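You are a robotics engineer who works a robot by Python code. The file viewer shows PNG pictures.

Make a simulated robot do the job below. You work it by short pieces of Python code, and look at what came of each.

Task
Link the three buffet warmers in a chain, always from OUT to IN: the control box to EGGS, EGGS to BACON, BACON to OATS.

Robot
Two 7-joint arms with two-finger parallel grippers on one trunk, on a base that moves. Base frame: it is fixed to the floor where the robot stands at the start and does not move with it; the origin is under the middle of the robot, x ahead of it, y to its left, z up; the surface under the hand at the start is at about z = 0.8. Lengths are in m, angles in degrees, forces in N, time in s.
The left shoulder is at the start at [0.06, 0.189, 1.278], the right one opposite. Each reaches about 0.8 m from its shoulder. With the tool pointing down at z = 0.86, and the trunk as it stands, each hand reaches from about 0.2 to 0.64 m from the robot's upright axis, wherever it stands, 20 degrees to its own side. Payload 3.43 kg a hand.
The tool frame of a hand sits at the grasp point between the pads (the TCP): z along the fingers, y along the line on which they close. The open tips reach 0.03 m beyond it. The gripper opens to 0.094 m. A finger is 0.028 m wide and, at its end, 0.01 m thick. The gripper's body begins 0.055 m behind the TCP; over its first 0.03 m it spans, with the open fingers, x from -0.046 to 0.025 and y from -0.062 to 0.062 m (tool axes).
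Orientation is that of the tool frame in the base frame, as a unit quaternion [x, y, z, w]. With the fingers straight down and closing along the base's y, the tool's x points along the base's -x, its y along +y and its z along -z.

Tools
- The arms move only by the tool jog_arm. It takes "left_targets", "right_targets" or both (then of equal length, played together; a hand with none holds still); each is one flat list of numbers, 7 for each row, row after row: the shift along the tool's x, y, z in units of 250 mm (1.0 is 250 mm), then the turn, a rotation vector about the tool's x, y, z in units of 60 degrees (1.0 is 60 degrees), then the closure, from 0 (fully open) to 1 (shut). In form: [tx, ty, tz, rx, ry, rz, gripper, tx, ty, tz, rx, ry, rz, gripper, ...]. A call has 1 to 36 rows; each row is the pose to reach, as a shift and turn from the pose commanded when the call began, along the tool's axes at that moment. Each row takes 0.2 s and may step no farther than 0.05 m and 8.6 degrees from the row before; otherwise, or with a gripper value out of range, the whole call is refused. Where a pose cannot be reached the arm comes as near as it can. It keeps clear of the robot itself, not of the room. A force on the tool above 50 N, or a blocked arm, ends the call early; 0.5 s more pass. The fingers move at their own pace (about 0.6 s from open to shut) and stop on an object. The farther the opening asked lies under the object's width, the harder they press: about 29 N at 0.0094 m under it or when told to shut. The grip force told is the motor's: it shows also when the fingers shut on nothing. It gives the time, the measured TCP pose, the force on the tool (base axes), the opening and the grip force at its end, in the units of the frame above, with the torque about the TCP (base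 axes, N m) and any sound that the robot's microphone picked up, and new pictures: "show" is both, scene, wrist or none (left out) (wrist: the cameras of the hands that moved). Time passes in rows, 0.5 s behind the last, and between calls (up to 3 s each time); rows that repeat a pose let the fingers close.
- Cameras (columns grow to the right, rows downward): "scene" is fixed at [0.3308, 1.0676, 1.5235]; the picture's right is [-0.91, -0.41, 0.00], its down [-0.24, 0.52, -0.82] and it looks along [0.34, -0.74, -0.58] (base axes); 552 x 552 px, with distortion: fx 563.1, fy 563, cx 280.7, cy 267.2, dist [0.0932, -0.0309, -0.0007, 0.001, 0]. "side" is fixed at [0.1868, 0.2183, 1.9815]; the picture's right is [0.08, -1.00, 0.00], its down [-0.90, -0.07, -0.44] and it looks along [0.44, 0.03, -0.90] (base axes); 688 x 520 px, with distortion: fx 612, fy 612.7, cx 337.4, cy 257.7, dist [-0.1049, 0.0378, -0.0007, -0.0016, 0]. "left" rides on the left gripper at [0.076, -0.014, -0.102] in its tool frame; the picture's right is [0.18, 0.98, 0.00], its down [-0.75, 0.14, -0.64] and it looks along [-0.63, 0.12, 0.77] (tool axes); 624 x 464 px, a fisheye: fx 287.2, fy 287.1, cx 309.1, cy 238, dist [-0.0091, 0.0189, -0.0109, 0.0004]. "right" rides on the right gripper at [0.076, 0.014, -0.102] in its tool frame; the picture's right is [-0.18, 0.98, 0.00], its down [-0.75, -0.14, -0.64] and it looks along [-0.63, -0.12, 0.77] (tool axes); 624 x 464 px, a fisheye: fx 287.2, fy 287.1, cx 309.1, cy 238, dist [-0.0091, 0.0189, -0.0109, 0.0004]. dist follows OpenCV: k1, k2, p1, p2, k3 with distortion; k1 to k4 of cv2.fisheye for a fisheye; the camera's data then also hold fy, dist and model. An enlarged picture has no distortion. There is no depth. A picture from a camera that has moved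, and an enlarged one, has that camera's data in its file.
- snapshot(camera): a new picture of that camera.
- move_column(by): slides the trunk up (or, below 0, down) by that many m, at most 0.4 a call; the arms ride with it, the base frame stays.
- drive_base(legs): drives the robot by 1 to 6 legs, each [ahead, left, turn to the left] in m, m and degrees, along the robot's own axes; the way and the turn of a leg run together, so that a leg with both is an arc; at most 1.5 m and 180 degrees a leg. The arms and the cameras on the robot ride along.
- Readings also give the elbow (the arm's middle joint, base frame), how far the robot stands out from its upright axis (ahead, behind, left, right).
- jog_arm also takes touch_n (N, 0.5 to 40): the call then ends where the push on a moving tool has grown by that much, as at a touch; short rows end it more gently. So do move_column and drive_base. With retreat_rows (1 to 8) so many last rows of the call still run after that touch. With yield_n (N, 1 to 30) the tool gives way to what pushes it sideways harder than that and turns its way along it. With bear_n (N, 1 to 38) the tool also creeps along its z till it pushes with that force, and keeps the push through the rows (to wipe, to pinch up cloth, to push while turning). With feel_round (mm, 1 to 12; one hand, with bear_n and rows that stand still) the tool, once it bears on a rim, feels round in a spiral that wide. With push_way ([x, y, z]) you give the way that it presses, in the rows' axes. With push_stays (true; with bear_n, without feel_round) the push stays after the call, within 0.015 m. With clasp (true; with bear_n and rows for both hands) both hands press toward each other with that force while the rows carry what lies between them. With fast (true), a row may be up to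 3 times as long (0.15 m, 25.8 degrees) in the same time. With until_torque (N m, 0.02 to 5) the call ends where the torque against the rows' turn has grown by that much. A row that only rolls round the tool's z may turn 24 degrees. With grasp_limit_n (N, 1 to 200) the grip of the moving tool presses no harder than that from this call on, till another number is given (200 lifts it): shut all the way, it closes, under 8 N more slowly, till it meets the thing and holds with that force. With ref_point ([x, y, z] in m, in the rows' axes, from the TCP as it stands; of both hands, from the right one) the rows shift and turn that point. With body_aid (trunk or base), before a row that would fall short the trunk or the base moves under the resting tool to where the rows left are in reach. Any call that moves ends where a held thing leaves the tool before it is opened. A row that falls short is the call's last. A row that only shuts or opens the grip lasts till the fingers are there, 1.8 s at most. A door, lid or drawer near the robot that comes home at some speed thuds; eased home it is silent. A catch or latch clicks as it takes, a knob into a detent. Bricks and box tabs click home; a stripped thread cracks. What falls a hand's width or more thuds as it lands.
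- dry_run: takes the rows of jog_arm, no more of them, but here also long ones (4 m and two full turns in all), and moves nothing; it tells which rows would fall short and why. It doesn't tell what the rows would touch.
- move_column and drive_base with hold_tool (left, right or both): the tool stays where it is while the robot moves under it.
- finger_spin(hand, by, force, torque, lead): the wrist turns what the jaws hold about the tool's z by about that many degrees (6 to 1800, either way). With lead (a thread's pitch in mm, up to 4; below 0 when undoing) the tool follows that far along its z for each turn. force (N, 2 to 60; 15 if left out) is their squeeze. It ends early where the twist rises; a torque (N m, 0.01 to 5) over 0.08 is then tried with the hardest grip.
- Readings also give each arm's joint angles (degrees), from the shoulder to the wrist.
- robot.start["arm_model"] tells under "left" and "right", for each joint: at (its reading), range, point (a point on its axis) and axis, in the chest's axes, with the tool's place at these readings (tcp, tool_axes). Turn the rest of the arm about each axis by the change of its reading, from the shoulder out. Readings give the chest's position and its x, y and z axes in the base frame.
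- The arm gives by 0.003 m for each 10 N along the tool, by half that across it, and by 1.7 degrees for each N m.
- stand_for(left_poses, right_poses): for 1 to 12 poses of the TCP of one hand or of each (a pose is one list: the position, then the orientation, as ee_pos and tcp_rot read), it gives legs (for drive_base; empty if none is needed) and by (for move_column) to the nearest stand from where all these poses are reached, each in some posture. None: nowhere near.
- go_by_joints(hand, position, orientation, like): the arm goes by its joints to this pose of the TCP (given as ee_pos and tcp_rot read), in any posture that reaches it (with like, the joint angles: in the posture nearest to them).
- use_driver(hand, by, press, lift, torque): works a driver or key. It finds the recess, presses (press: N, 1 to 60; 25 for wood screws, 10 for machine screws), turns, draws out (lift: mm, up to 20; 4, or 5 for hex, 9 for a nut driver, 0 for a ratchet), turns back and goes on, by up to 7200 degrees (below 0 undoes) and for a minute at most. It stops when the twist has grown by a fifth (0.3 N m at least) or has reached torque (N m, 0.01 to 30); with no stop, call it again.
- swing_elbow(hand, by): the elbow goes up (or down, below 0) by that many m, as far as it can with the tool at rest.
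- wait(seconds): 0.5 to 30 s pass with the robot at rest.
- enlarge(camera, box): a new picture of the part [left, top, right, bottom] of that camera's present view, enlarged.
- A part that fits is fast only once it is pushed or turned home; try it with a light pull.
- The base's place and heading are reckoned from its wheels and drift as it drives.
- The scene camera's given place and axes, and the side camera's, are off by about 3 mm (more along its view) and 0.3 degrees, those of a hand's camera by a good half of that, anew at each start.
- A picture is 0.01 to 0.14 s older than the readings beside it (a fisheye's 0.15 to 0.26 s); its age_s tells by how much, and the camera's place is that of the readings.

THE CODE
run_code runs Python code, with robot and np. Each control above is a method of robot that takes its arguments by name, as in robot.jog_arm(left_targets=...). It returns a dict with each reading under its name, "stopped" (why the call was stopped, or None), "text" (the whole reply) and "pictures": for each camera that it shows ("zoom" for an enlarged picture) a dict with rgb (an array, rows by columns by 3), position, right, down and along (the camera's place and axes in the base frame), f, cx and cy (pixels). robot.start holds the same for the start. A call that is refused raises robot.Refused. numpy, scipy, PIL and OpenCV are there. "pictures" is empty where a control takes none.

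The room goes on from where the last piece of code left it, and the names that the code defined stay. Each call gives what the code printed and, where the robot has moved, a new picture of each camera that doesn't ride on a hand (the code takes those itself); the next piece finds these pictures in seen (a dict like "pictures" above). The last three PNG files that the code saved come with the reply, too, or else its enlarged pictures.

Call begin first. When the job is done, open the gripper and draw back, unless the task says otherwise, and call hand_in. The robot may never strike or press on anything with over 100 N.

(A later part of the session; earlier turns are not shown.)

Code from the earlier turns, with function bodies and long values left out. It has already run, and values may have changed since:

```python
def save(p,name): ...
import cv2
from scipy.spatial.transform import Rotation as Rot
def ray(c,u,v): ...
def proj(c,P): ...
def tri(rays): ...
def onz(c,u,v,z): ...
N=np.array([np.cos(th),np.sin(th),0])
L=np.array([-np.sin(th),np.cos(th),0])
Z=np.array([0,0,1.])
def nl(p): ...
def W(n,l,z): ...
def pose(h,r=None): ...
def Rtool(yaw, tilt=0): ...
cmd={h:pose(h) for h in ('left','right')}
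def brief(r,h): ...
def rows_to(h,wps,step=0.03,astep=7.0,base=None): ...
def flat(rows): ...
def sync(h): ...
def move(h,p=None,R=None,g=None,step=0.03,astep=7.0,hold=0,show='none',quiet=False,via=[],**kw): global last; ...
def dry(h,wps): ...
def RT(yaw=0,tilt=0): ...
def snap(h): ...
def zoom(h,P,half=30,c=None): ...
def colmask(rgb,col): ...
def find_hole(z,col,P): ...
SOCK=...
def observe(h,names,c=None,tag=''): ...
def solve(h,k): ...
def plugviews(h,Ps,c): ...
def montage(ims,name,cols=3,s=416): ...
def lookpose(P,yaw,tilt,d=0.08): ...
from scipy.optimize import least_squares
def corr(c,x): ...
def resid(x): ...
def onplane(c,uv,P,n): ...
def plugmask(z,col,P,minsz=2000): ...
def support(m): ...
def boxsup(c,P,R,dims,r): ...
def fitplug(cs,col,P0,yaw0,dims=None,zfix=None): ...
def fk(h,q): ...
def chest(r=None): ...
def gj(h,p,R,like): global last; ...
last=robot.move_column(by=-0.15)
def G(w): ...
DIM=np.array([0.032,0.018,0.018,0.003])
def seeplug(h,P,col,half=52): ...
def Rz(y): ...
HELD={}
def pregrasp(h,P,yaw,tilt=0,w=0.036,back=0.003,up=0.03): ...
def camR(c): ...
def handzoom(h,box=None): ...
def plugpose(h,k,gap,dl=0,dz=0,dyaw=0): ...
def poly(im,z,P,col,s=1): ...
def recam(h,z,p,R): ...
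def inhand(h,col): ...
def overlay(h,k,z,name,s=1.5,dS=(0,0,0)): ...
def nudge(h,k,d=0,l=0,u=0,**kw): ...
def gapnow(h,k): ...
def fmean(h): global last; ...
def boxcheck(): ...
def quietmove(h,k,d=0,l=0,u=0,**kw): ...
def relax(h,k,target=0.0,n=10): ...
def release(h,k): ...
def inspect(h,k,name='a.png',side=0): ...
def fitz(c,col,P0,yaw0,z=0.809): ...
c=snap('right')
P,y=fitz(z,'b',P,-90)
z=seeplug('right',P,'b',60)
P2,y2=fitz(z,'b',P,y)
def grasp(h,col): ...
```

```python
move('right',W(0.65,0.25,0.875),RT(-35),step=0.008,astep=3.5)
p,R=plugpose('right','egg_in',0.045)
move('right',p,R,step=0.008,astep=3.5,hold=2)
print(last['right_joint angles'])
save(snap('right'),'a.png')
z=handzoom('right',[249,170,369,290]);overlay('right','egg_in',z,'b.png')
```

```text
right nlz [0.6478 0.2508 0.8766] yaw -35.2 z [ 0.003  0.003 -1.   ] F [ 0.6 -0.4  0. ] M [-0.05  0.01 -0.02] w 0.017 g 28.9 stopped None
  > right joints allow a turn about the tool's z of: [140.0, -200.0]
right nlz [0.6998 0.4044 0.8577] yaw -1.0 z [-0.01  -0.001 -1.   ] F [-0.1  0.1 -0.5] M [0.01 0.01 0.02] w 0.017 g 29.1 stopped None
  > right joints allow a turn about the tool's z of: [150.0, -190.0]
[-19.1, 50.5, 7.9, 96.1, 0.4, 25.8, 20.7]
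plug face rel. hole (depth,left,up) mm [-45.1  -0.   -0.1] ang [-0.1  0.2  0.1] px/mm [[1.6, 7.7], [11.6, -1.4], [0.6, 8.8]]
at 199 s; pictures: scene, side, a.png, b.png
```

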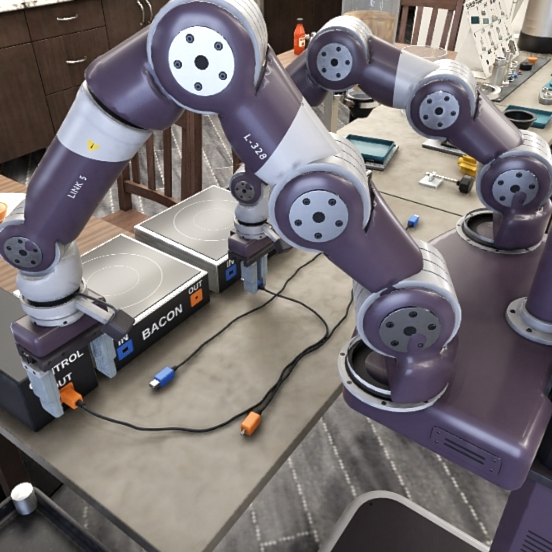

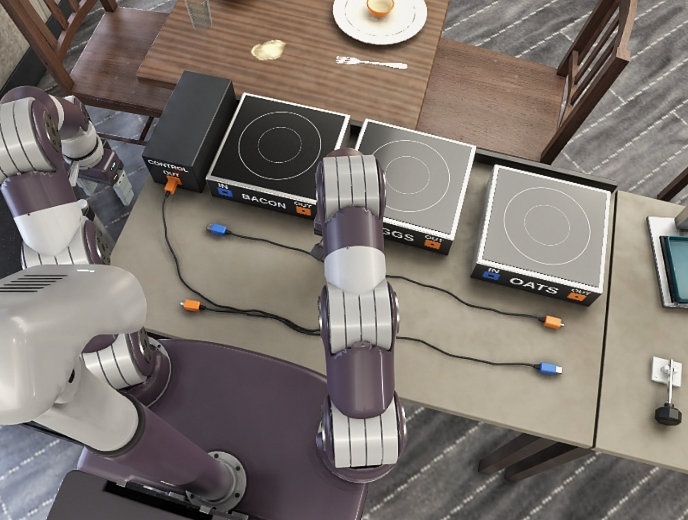

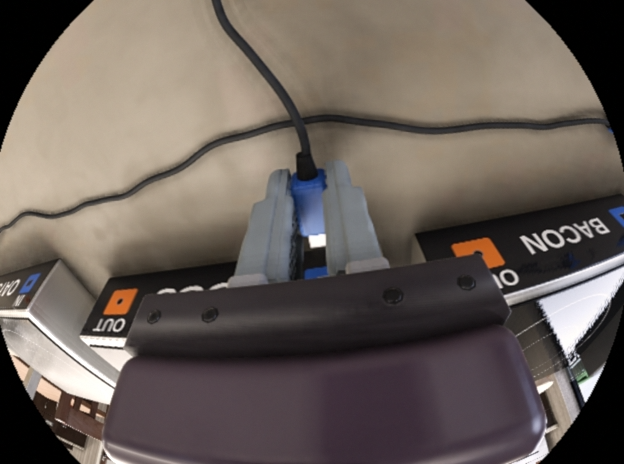

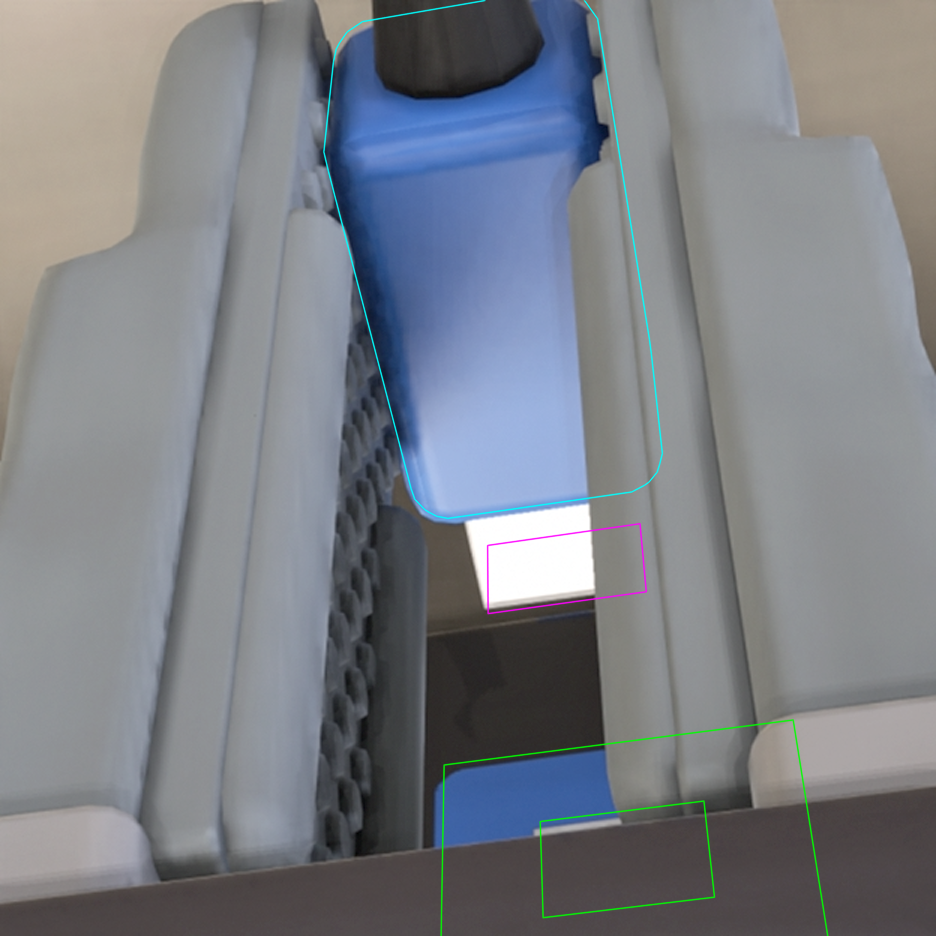

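```python
p,R=plugpose('right','egg_in',0.018,dl=-0.0005)
move('right',p,R,step=0.004,hold=3,touch_n=4)
gapnow('right','egg_in')
z=handzoom('right',[249,170,369,290]);overlay('right','egg_in',z,'b.png')
```

```text
right nlz [0.7253 0.4024 0.8574] yaw -1.1 z [-0.01   0.001 -1.   ] F [ 0.2 -0.1 -0.3] M [-0.    0.02 -0.02] w 0.017 g 28.8 stopped None
  > right joints allow a turn about the tool's z of: [150.0, -190.0]
  face rel. hole [-20.5   0.9   0.3]
plug face rel. hole (depth,left,up) mm [-18.1  -0.5  -0.1] ang [0.1 0.3 0. ] px/mm [[1.9, 9.4], [12.7, -1.7], [0.5, 8.6]]
at 201 s; pictures: scene, side, b.png
```

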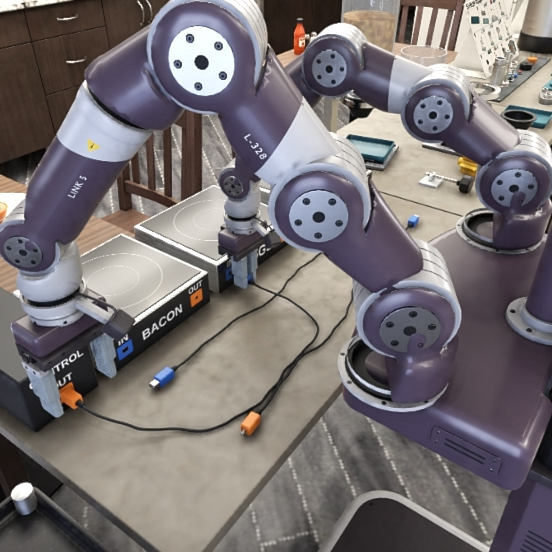

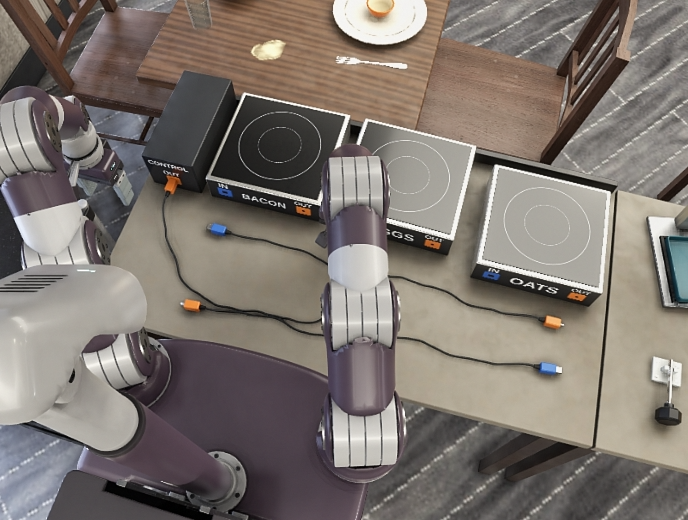

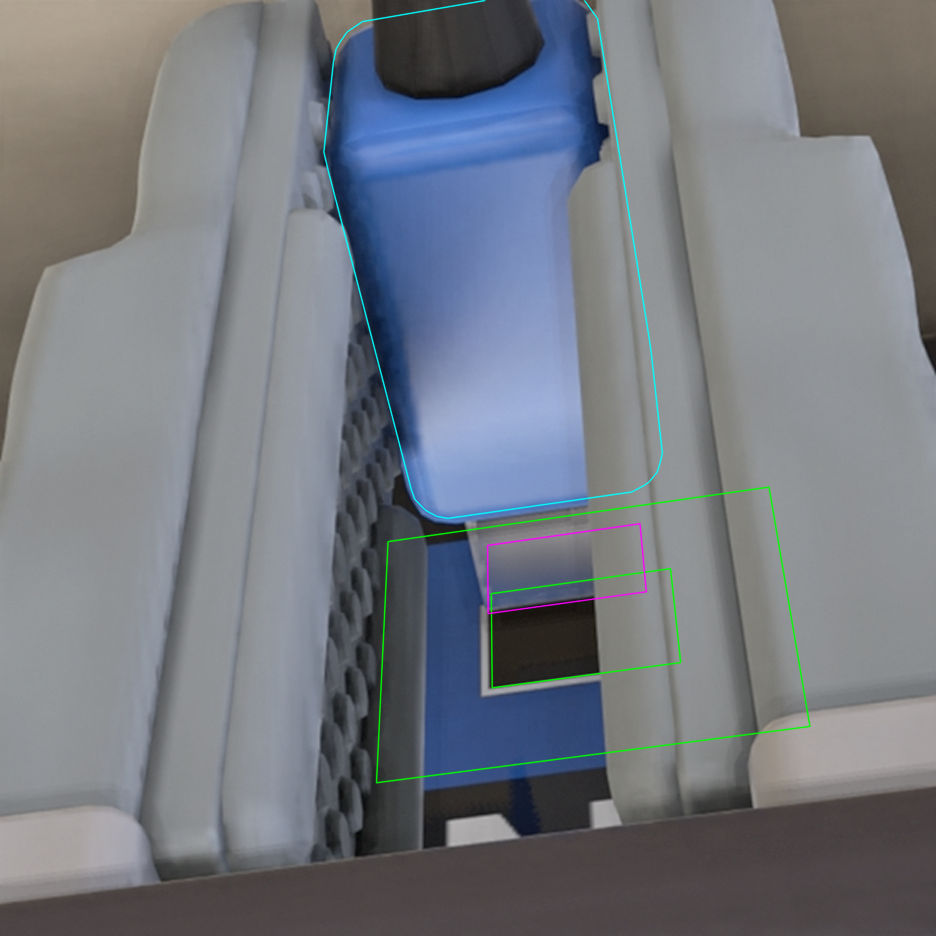

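```python
nudge('right','egg_in',0.001,-0.0005,0.0,hold=1,quiet=True)
r=nudge('right','egg_in',0.010,step=0.0007,touch_n=5)
fmean('right');gapnow('right','egg_in')
z=handzoom('right',[249,170,369,290]);overlay('right','egg_in',z,'b.png')
```

```text
> right joints allow a turn about the tool's z of: [150.0, -190.0]
right nlz [0.7352 0.4021 0.8579] yaw -1.1 z [-0.01   0.001 -1.   ] F [ 1.2 -0.2 -0.3] M [-0.01 -0.   -0.03] w 0.017 g 29.0 stopped stopped in row 15 (right hand): the force on the tool changed by as much as was asked; the commanded pose now lies on the row's line, as far along as the tool got
  > right joints allow a turn about the tool's z of: [150.0, -190.0] | stopped in row 15 (right hand): the force on the tool changed by as much as was asked; the commanded pose now lies on the row's line, as far along as the tool got
  mean F [ 0.4 -0.7 -0.5] M [-0.029  0.045 -0.05 ] [0.7352 0.4021 0.8579]
  face rel. hole [-10.7   0.7   0.8]
plug face rel. hole (depth,left,up) mm [-10.7   0.7   0.8] ang [-0.1  0.2  0. ] px/mm [[2.1, 9.9], [13.0, -1.8], [0.3, 8.4]]
at 206 s; pictures: scene, side, b.png
```

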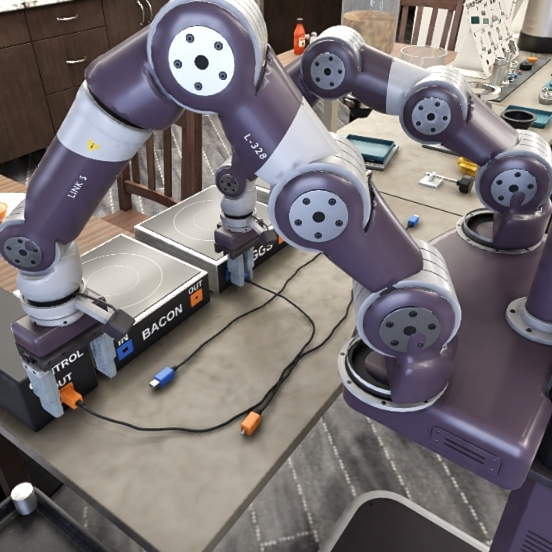

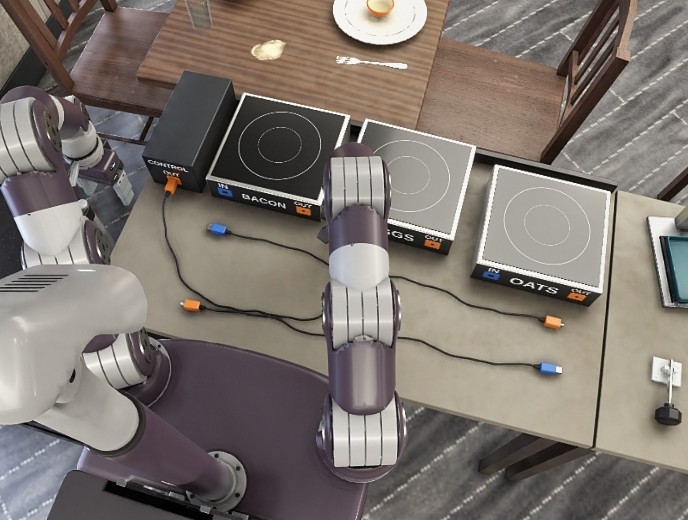

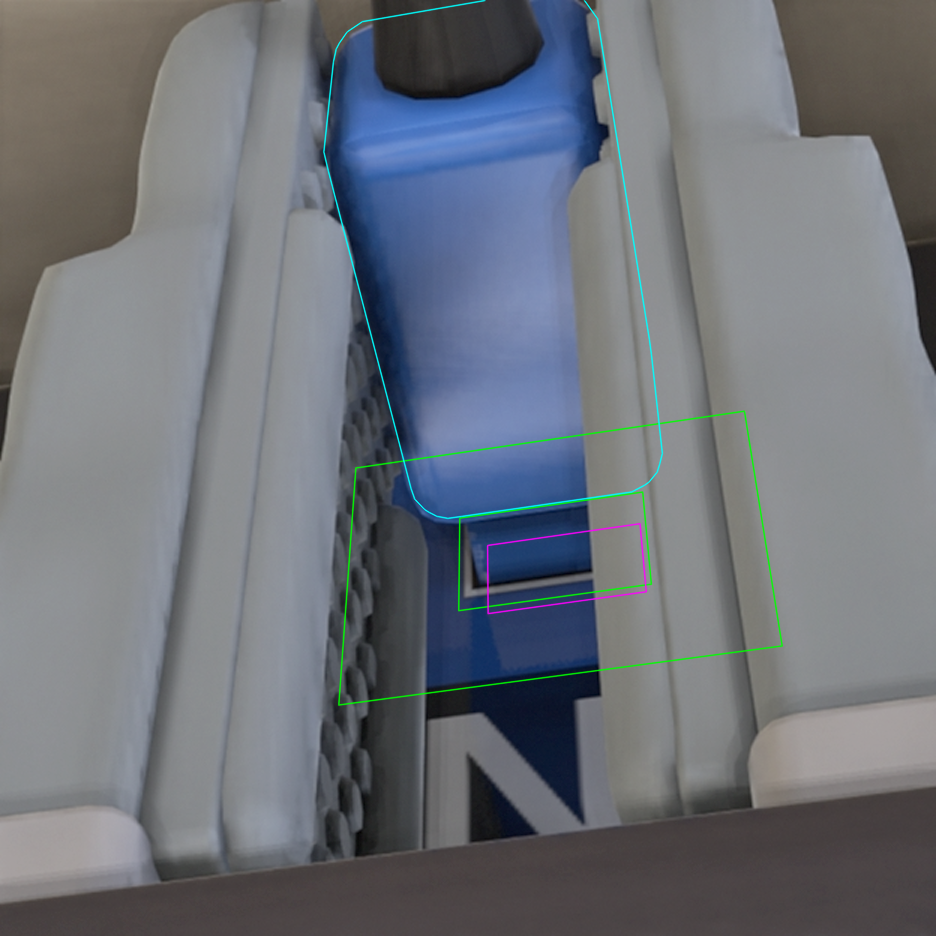

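```python
def pushin(h,k,n=14,fmax=18):
    F=fmean(h);snapd=False
    for i in range(n):
        r=quietmove(h,k,0.002,np.clip(F[1]*0.00015,-.0006,.0006),np.clip(F[2]*0.0003,-.001,.001),step=0.0006,touch_n=12)
        snapd|='heard' in r['text']
        F=fmean(h);snapd|='heard' in last['text'];gapnow(h,k)
        if F[0]<-fmax: break
    print('snap',snapd);boxcheck()
    z=handzoom(h,[249,170,369,290]);overlay(h,k,z,'b.png')
pushin('right','egg_in',fmax=16)
```

```text
mean F [ 0.5 -1.1 -1. ] M [-0.047  0.032 -0.07 ] [0.7352 0.4021 0.8579]
  mean F [-4.6  1.3  2.8] M [0.053 0.041 0.03 ] [0.7355 0.4019 0.8579]
  face rel. hole [-10.4   0.6   0.8]
  mean F [-3.4 -1.3  0.6] M [-0.023  0.067  0.   ] [0.7365 0.4013 0.8586]
  face rel. hole [-9.5 -0.   1.4]
  mean F [-6.4  0.6  0.7] M [0.03  0.108 0.   ] [0.7383 0.4014 0.8584]
  face rel. hole [-7.8  0.1  1.1]
  mean F [-10.    1.1   1.1] M [-0.001  0.163  0.01 ] [0.7391 0.4009 0.8597]
  face rel. hole [-6.9 -0.4  2.4]
  mean F [-11.9   1.5  -0.8] M [0.039 0.272 0.02 ] [0.7387 0.4017 0.8591]
  face rel. hole [-7.5  0.4  1.7]
  > ['heard: snap']
  mean F [-9.5 -1.1  1.3] M [-0.027  0.137 -0.03 ] [0.7434 0.4016 0.859 ]
  face rel. hole [-2.7  0.3  1.7]
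  mean F [-11.9   2.1  -0.6] M [0.046 0.233 0.07 ] [0.7437 0.4013 0.8582]
  face rel. hole [-2.4  0.2  0.9]
  mean F [-15.    0.6   2. ] M [0.005 0.235 0.08 ] [0.7437 0.4013 0.8581]
  face rel. hole [-2.4  0.1  0.8]
  mean F [-18.3  -0.2   0.5] M [0.005 0.235 0.06 ] [0.7438 0.4014 0.8582]
  face rel. hole [-2.4  0.1  0.8]
snap True
  box shift px {'ctl': (0.0, 0.0, 1.0), 'bac': (0.0, 0.0, 1.0), 'egg': (0.0, 0.0, 1.0), 'oat': (0.0, 0.0, 1.0)}
plug face rel. hole (depth,left,up) mm [0.4 0.8 2.3] ang [-0.3  1.1  0. ] px/mm [[2.3, 10.8], [13.4, -1.9], [0.1, 8.0]]
at 221 s; pictures: scene, side, b.png
```

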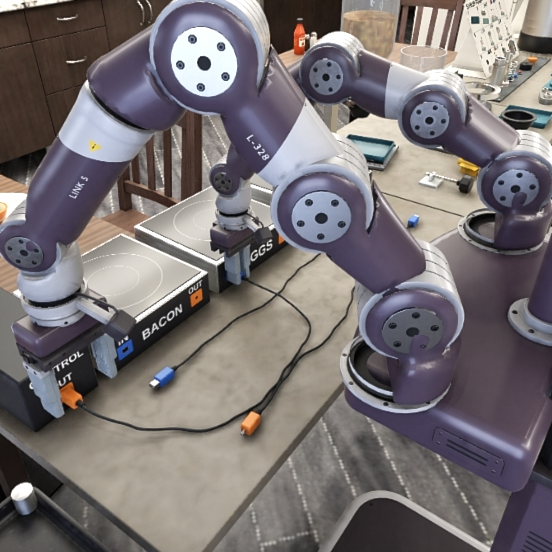

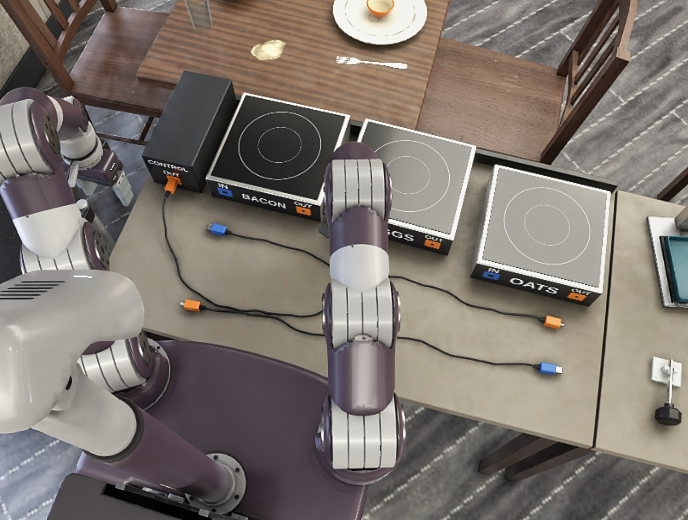

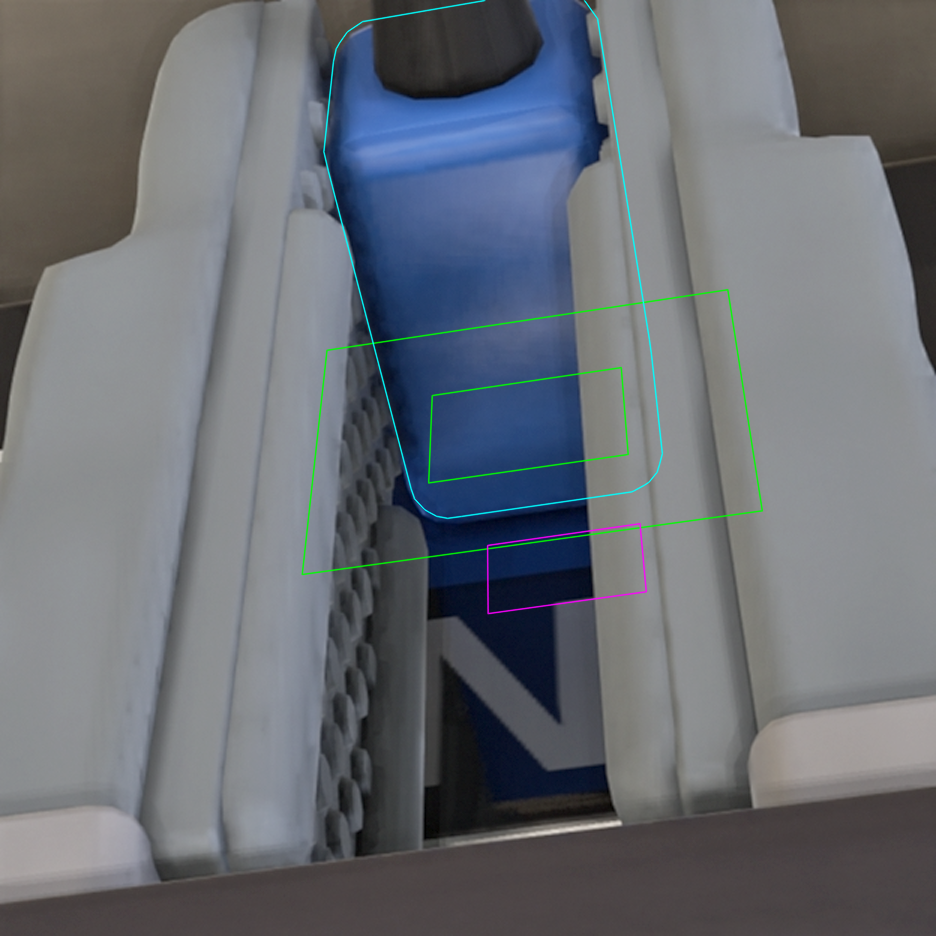

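```python
relax('right','egg_in',0);gapnow('right','egg_in')
relax('right','egg_in',3.0,4);gapnow('right','egg_in')
release('right','egg_in')
def inspect(h,k,name='a.png',side=0):
    S=SOCK[k]
    move(h,S+N*0.02+Z*0.125+L*side,RT(0),g=G(0.07),hold=2,quiet=True)
    c=snap(h);z=zoom(h,S-N*0.012,52,c);save(z,name);return z
inspect('right','egg_in')
move('right',W(0.66,0.20,0.97),RT(-45),quiet=True)
Pa=W(0.672,-0.055,0.809)
move('right',Pa+Z*0.10,RT(-90),g=G(0.05),hold=2,quiet=True)
z=seeplug('right',Pa,'o',60);save(z,'b.png')
Pa,ya=fitz(z,'o',Pa,-90)
```

```text
mean F [-18.6  -0.5   0.8] M [0.013 0.196 0.07 ] [0.7438 0.4014 0.8582]
  mean F [-13.2  -1.7  -0.2] M [-0.062  0.212  0.05 ] [0.7438 0.4014 0.8581]
  mean F [-8.4 -0.5 -1.2] M [-0.005  0.182  0.01 ] [0.7437 0.4014 0.8581]
  mean F [-0.2 -0.8 -3.6] M [0.01  0.104 0.01 ] [0.7436 0.4014 0.8579]
  face rel. hole [-2.4  0.3  0.7]
  mean F [-0.4 -0.7 -3.9] M [-0.023  0.067 -0.03 ] [0.7436 0.4014 0.8579]
  mean F [ 3.4 -1.3 -1.2] M [-0.016 -0.023 -0.05 ] [0.7435 0.4014 0.8577]
  face rel. hole [-2.3  0.3  0.7]
  mean F [ 0.1 -1.3 -0.3] M [-0.018 -0.014 -0.04 ] [0.7435 0.4014 0.8577]
  > right joints allow a turn about the tool's z of: [150.0, -190.0]
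  > right joints allow a turn about the tool's z of: [150.0, -190.0]
  > right joints allow a turn about the tool's z of: [150.0, -190.0]
  > right joints allow a turn about the tool's z of: [150.0, -190.0]
  > right joints allow a turn about the tool's z of: [130.0, -200.0]
  > right joints allow a turn about the tool's z of: [120.0, -220.0]
plug [ 0.6719 -0.0543  0.809 ] yaw -90.0 scale 1.006 res 0.19
at 238 s; pictures: scene, side, a.png, b.png
```

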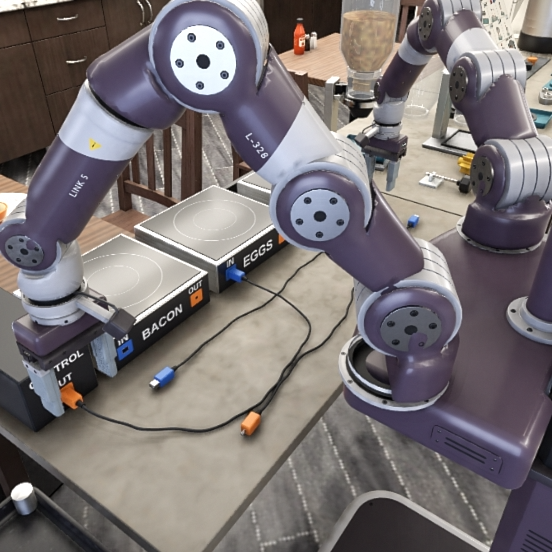

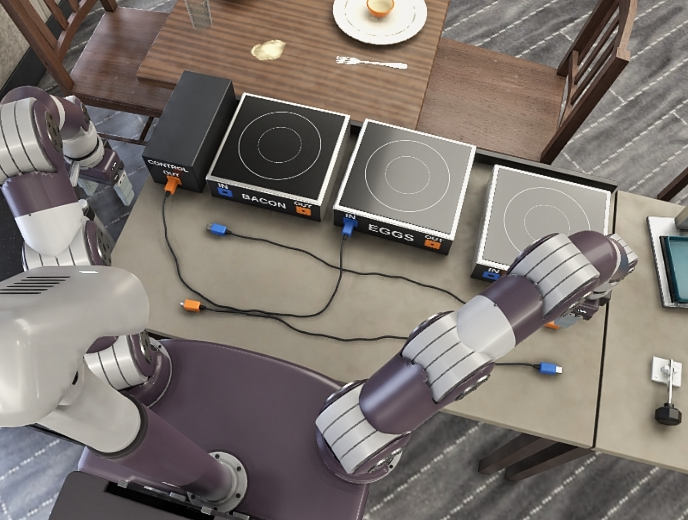

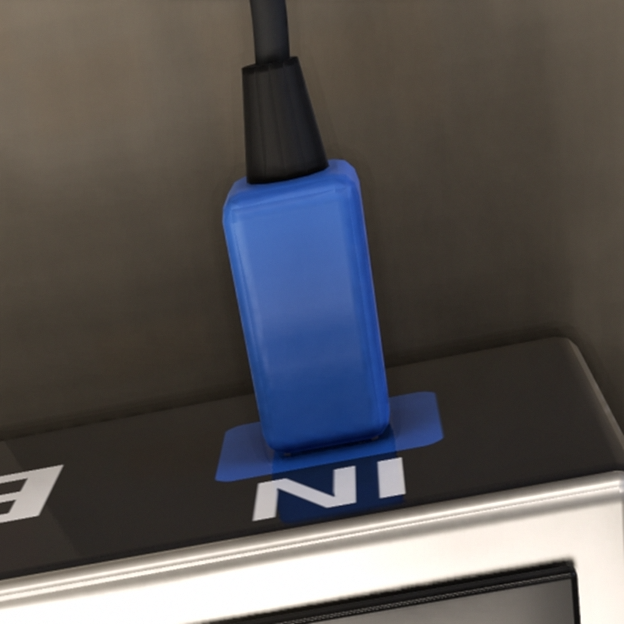

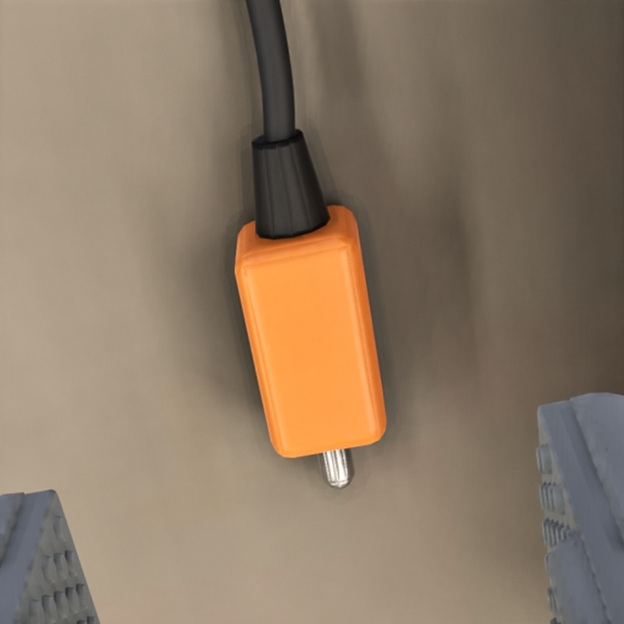

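```python
pregrasp('right',Pa,ya,0)
if grasp('right','o'):
    move('right',W(0.65,0.06,0.875),RT(-35),step=0.008,astep=3.5)
```

```text
right nlz [ 0.6716 -0.0514  0.861 ] yaw -90.0 z [ 0.004  0.002 -1.   ] F [-0.3  0.  -0.8] M [0.01 0.01 0.  ] w 0.0358 g 0.1 stopped None
  > right joints allow a turn about the tool's z of: [120.0, -220.0]
right nlz [ 0.6716 -0.0504  0.8323] yaw -90.0 z [ 0.004  0.002 -1.   ] F [-0.1 -0.9 -0.6] M [-0.01  0.01  0.01] w 0.0358 g 0.0 stopped None
  > right joints allow a turn about the tool's z of: [120.0, -220.0]
plug [ 0.6723 -0.0539  0.809 ] yaw -90.1 scale 0.994 res 0.31
right nlz [ 0.6712 -0.0501  0.8325] yaw -90.0 z [ 0.004  0.002 -1.   ] F [ 0.3 -0.6  0.2] M [ 0.01  0.   -0.02] w 0.017 g 28.9 stopped None
  > right joints allow a turn about the tool's z of: [120.0, -220.0]
rot in hand [-0.23  0.1   0.03]
right nlz [ 0.6713 -0.0505  0.8633] yaw -90.0 z [ 0.004  0.002 -1.   ] F [ 0.7  1.3 -0.6] M [ 0.01  0.01 -0.02] w 0.017 g 29.0 stopped None
  > right joints allow a turn about the tool's z of: [120.0, -220.0]
in hand [-0.0031  0.0005  0.0229] shift px 8 0 0.97 -> [-0.0032  0.0011  0.0229]
right nlz [0.6482 0.0591 0.876 ] yaw -35.1 z [ 0.005  0.003 -1.   ] F [ 0.4 -0.  -0.4] M [-0.01 -0.01 -0.04] w 0.017 g 28.7 stopped None
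  > right joints allow a turn about the tool's z of: [170.0, -170.0]
at 248 s; pictures: scene, side, a.png
```

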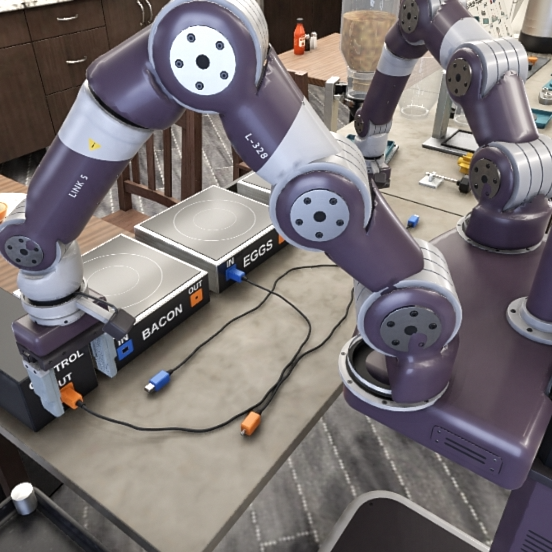

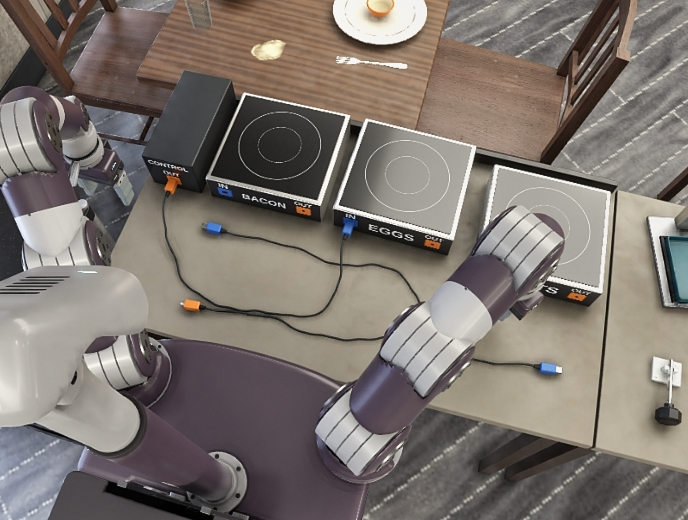

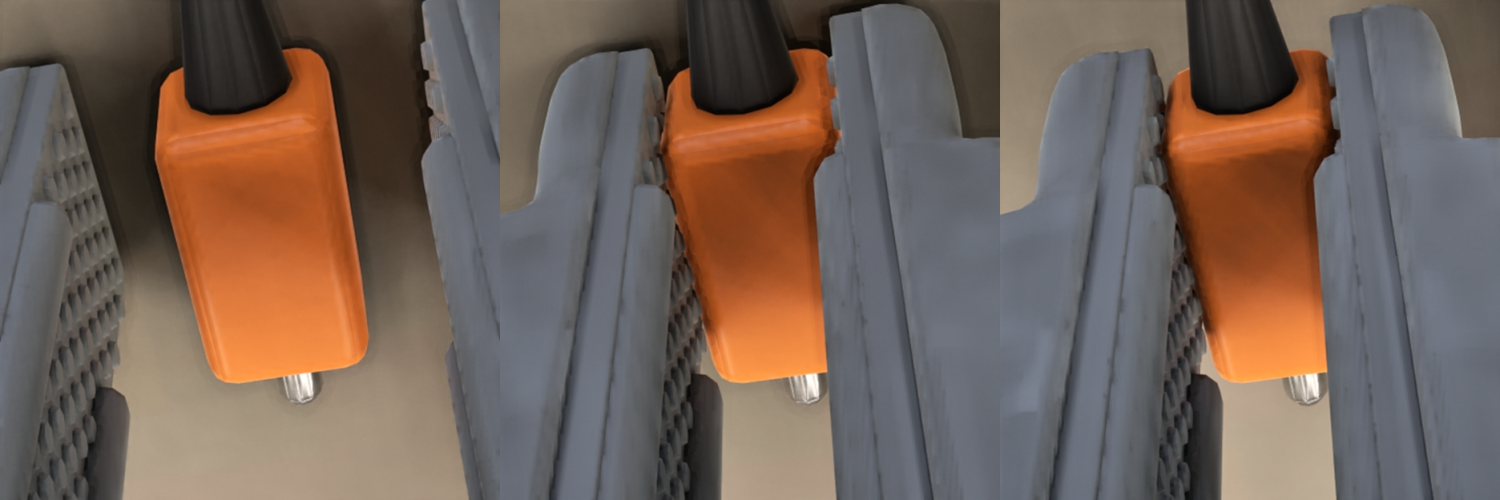

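```python
move('right',W(0.56,0.10,0.88),RT(-35),step=0.008,astep=3.5)
move('right',W(0.58,0.19,0.88),RT(-10),step=0.008,astep=3.5)
save(snap('right'),'c.png')
p,R=plugpose('right','egg_out',0.040)
move('right',p,R,step=0.008,astep=3.5,hold=2)
save(snap('right'),'a.png')
p,R=plugpose('right','egg_out',0.016,dz=0.0005)
move('right',p,R,step=0.004,hold=3,touch_n=4)
gapnow('right','egg_out')
z=handzoom('right',[249,170,369,290]);overlay('right','egg_out',z,'b.png')
```

```text
right nlz [0.5603 0.1001 0.8818] yaw -35.1 z [ 0.005  0.003 -1.   ] F [-0.3 -0.7  0.2] M [-0.01 -0.   -0.03] w 0.017 g 29.4 stopped None
  > right joints allow a turn about the tool's z of: [170.0, -170.0]
right nlz [0.5796 0.1894 0.8804] yaw -10.3 z [ 0.006  0.    -1.   ] F [-0.   0.2 -0.1] M [-0.    0.01  0.  ] w 0.017 g 29.1 stopped None
  > right joints allow a turn about the tool's z of: [180.0, -160.0]
right nlz [0.6991 0.223  0.8595] yaw -1.4 z [ 0.006 -0.003 -1.   ] F [-0.2 -0.1  0.4] M [-0.02  0.02 -0.03] w 0.017 g 29.4 stopped None
  > right joints allow a turn about the tool's z of: [170.0, -170.0]
right nlz [0.7249 0.223  0.8579] yaw -1.4 z [ 0.006 -0.003 -1.   ] F [ 0.2 -0.2  0. ] M [0.01 0.03 0.  ] w 0.017 g 29.3 stopped None
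  > right joints allow a turn about the tool's z of: [170.0, -170.0]
  face rel. hole [-15.2   1.5   0.5]
plug face rel. hole (depth,left,up) mm [-15.8  -0.2   0.7] ang [-0.2 -0.5 -0.3] px/mm [[2.0, 9.3], [12.7, -1.8], [0.5, 8.6]]
at 261 s; pictures: scene, side, c.png, a.png, b.png
```

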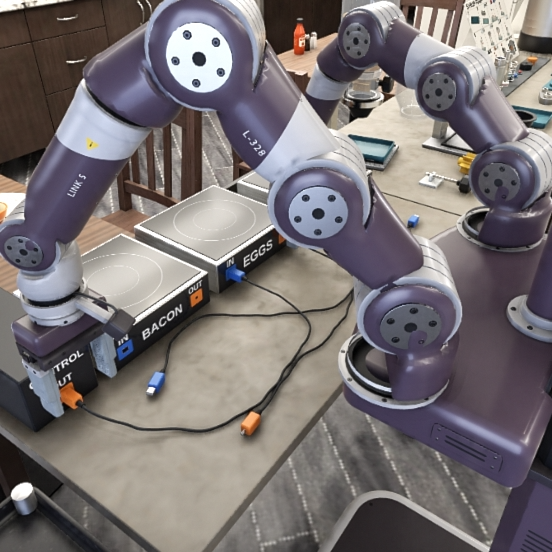

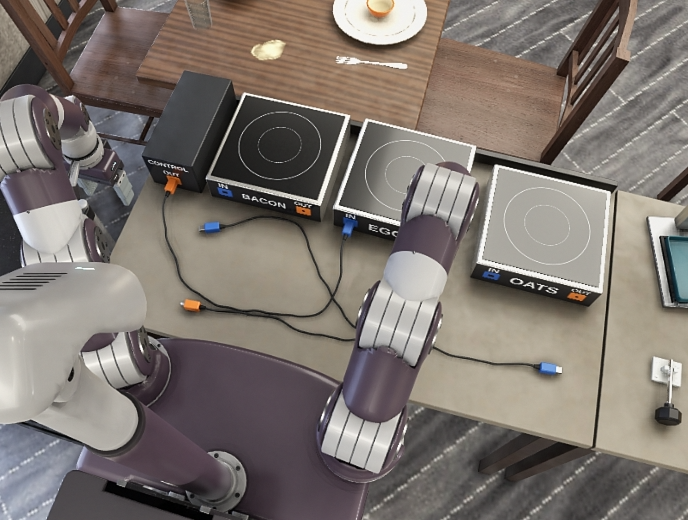

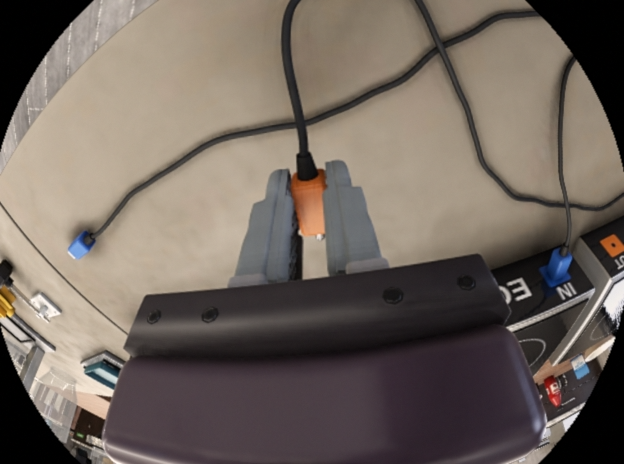

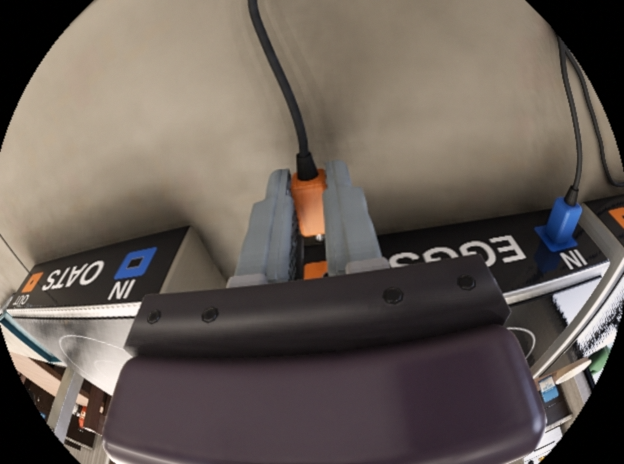

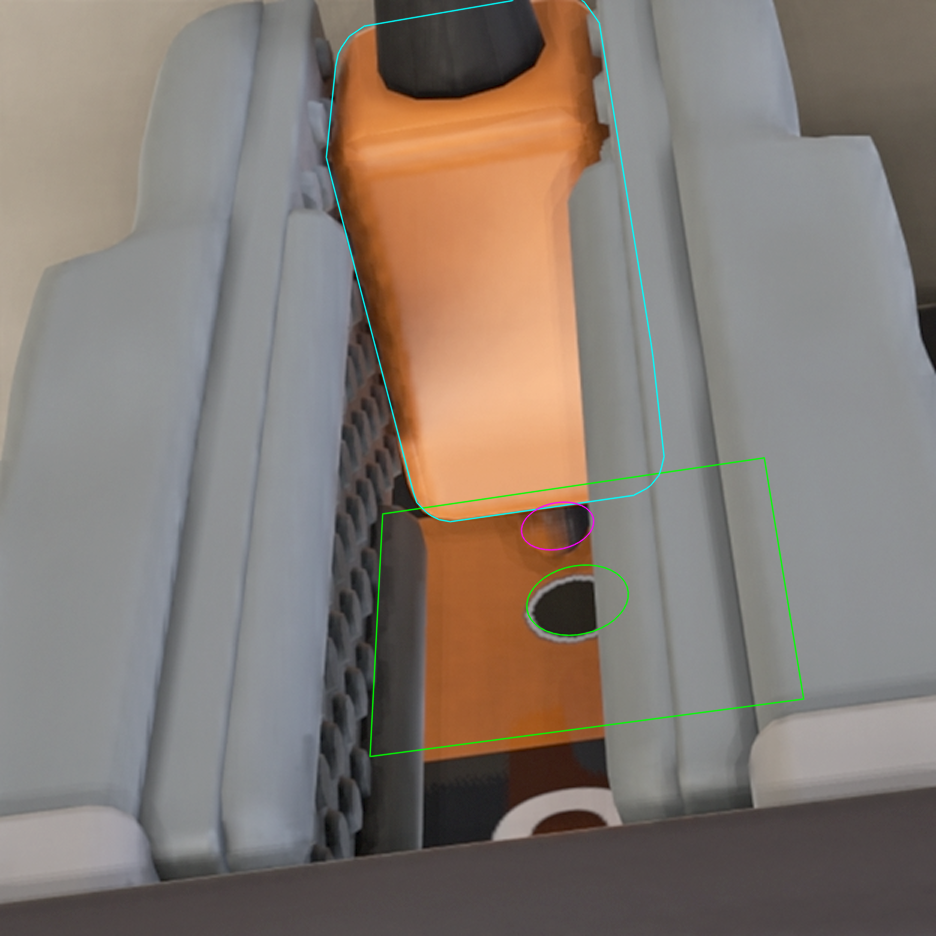

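```python
nudge('right','egg_out',0.001,0.0,0.0005,hold=1,quiet=True)
r=nudge('right','egg_out',0.009,step=0.0007,touch_n=5)
fmean('right');gapnow('right','egg_out')
z=handzoom('right',[249,170,369,290]);overlay('right','egg_out',z,'b.png')
```

```text
> right joints allow a turn about the tool's z of: [170.0, -170.0]
right nlz [0.7318 0.2222 0.8592] yaw -1.2 z [-0.     0.004 -1.   ] F [-2.   1.7 -3.1] M [0.05 0.13 0.06] w 0.017 g 29.1 stopped None
  > right joints allow a turn about the tool's z of: [170.0, -170.0]
  mean F [-2.7  1.2 -2.9] M [0.034 0.139 0.02 ] [0.732  0.2221 0.8592]
  face rel. hole [-8.3  1.   1.6]
plug face rel. hole (depth,left,up) mm [-6.   0.1  1. ] ang [ 0.2 -0.1 -0.1] px/mm [[2.1, 10.1], [13.1, -1.9], [0.4, 8.4]]
at 265 s; pictures: scene, side, b.png
```

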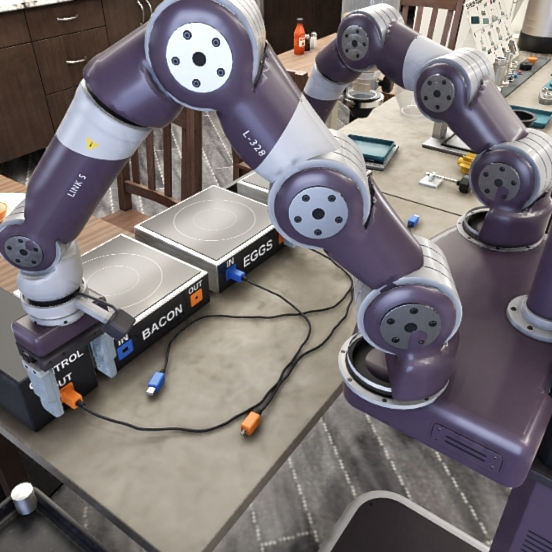

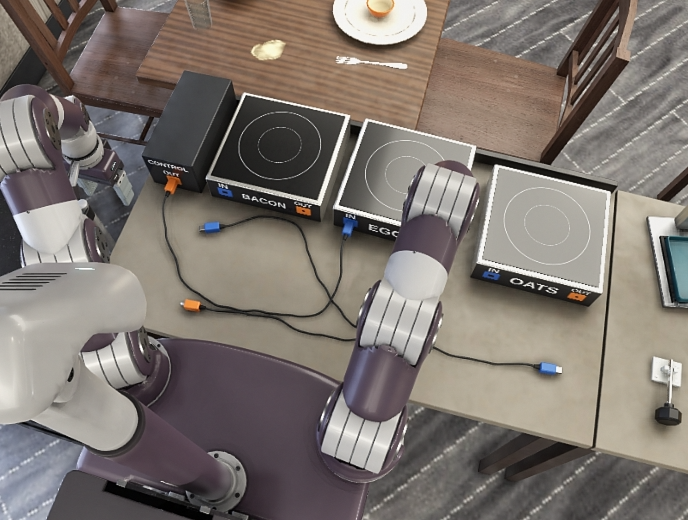

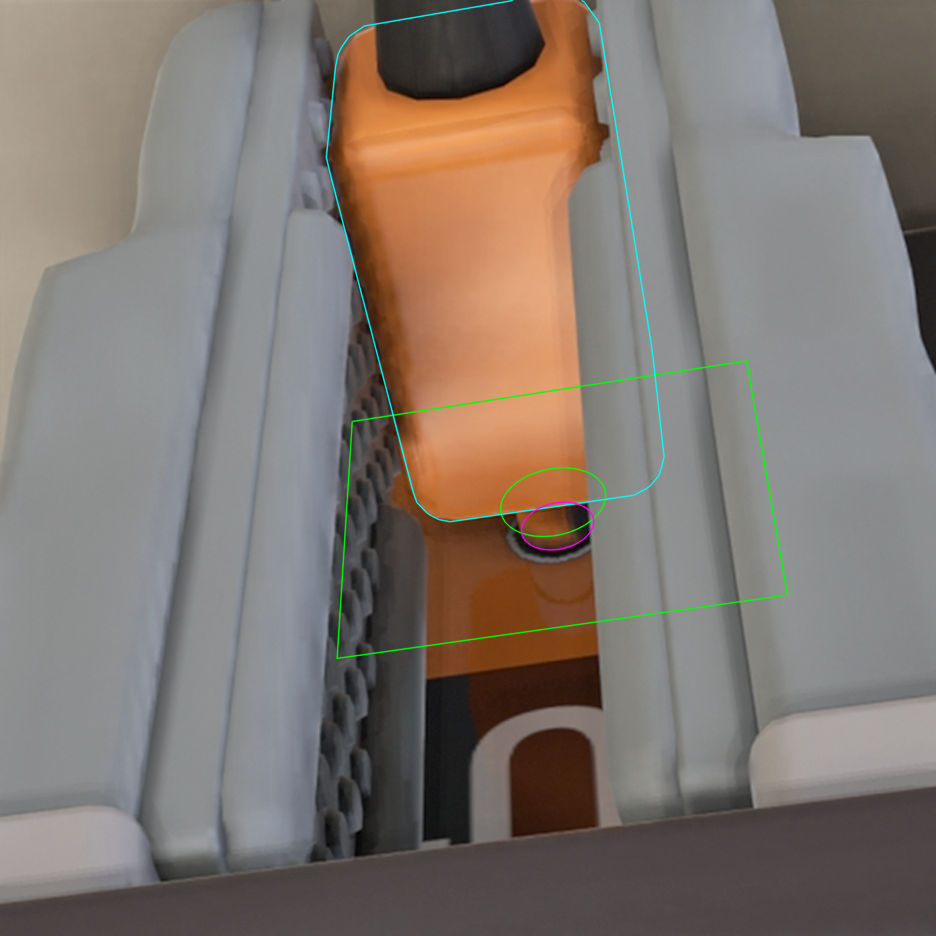

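```python
pushin('right','egg_out',fmax=16)
```

```text
mean F [-2.5  1.4 -3. ] M [0.016 0.125 0.01 ] [0.732  0.2221 0.8592]
  mean F [-5.5  2.9  2.2] M [0.057 0.021 0.08 ] [0.734  0.2216 0.8593]
  face rel. hole [-6.2  0.6  1.8]
  mean F [-6.9  1.4  0.3] M [0.011 0.155 0.02 ] [0.7343 0.2217 0.8596]
  face rel. hole [-6.   0.6  2. ]
  mean F [-10.   -1.    1.4] M [-0.038  0.196 -0.07 ] [0.7361 0.2222 0.8598]
  face rel. hole [-4.1  1.1  2.2]
  mean F [-12.5  -0.7  -0.7] M [-0.014  0.282 -0.03 ] [0.7376 0.222  0.8585]
  face rel. hole [-2.9  0.9  0.7]
  > ['heard: snap']
  mean F [-9.9 -0.7  0.2] M [-0.036  0.237 -0.01 ] [0.7402 0.2226 0.8597]
  face rel. hole [-0.1  1.6  2.1]
  mean F [-12.    0.7   1. ] M [-0.02  0.21  0.01] [0.7408 0.2213 0.8591]
  face rel. hole [0.4 0.4 1.4]
  mean F [-17.    1.    2.2] M [0.011 0.257 0.1  ] [0.7409 0.2212 0.8592]
  face rel. hole [0.5 0.3 1.4]
snap True
  box shift px {'ctl': (0.0, 0.0, 1.0), 'bac': (0.0, 0.0, 1.0), 'egg': (0.0, 0.0, 1.0), 'oat': (0.0, 0.0, 1.0)}
plug face rel. hole (depth,left,up) mm [0.5 0.3 1.4] ang [0.2 0.5 0. ] px/mm [[2.2, 10.7], [13.4, -2.0], [0.3, 8.2]]
at 277 s; pictures: scene, side, b.png
```

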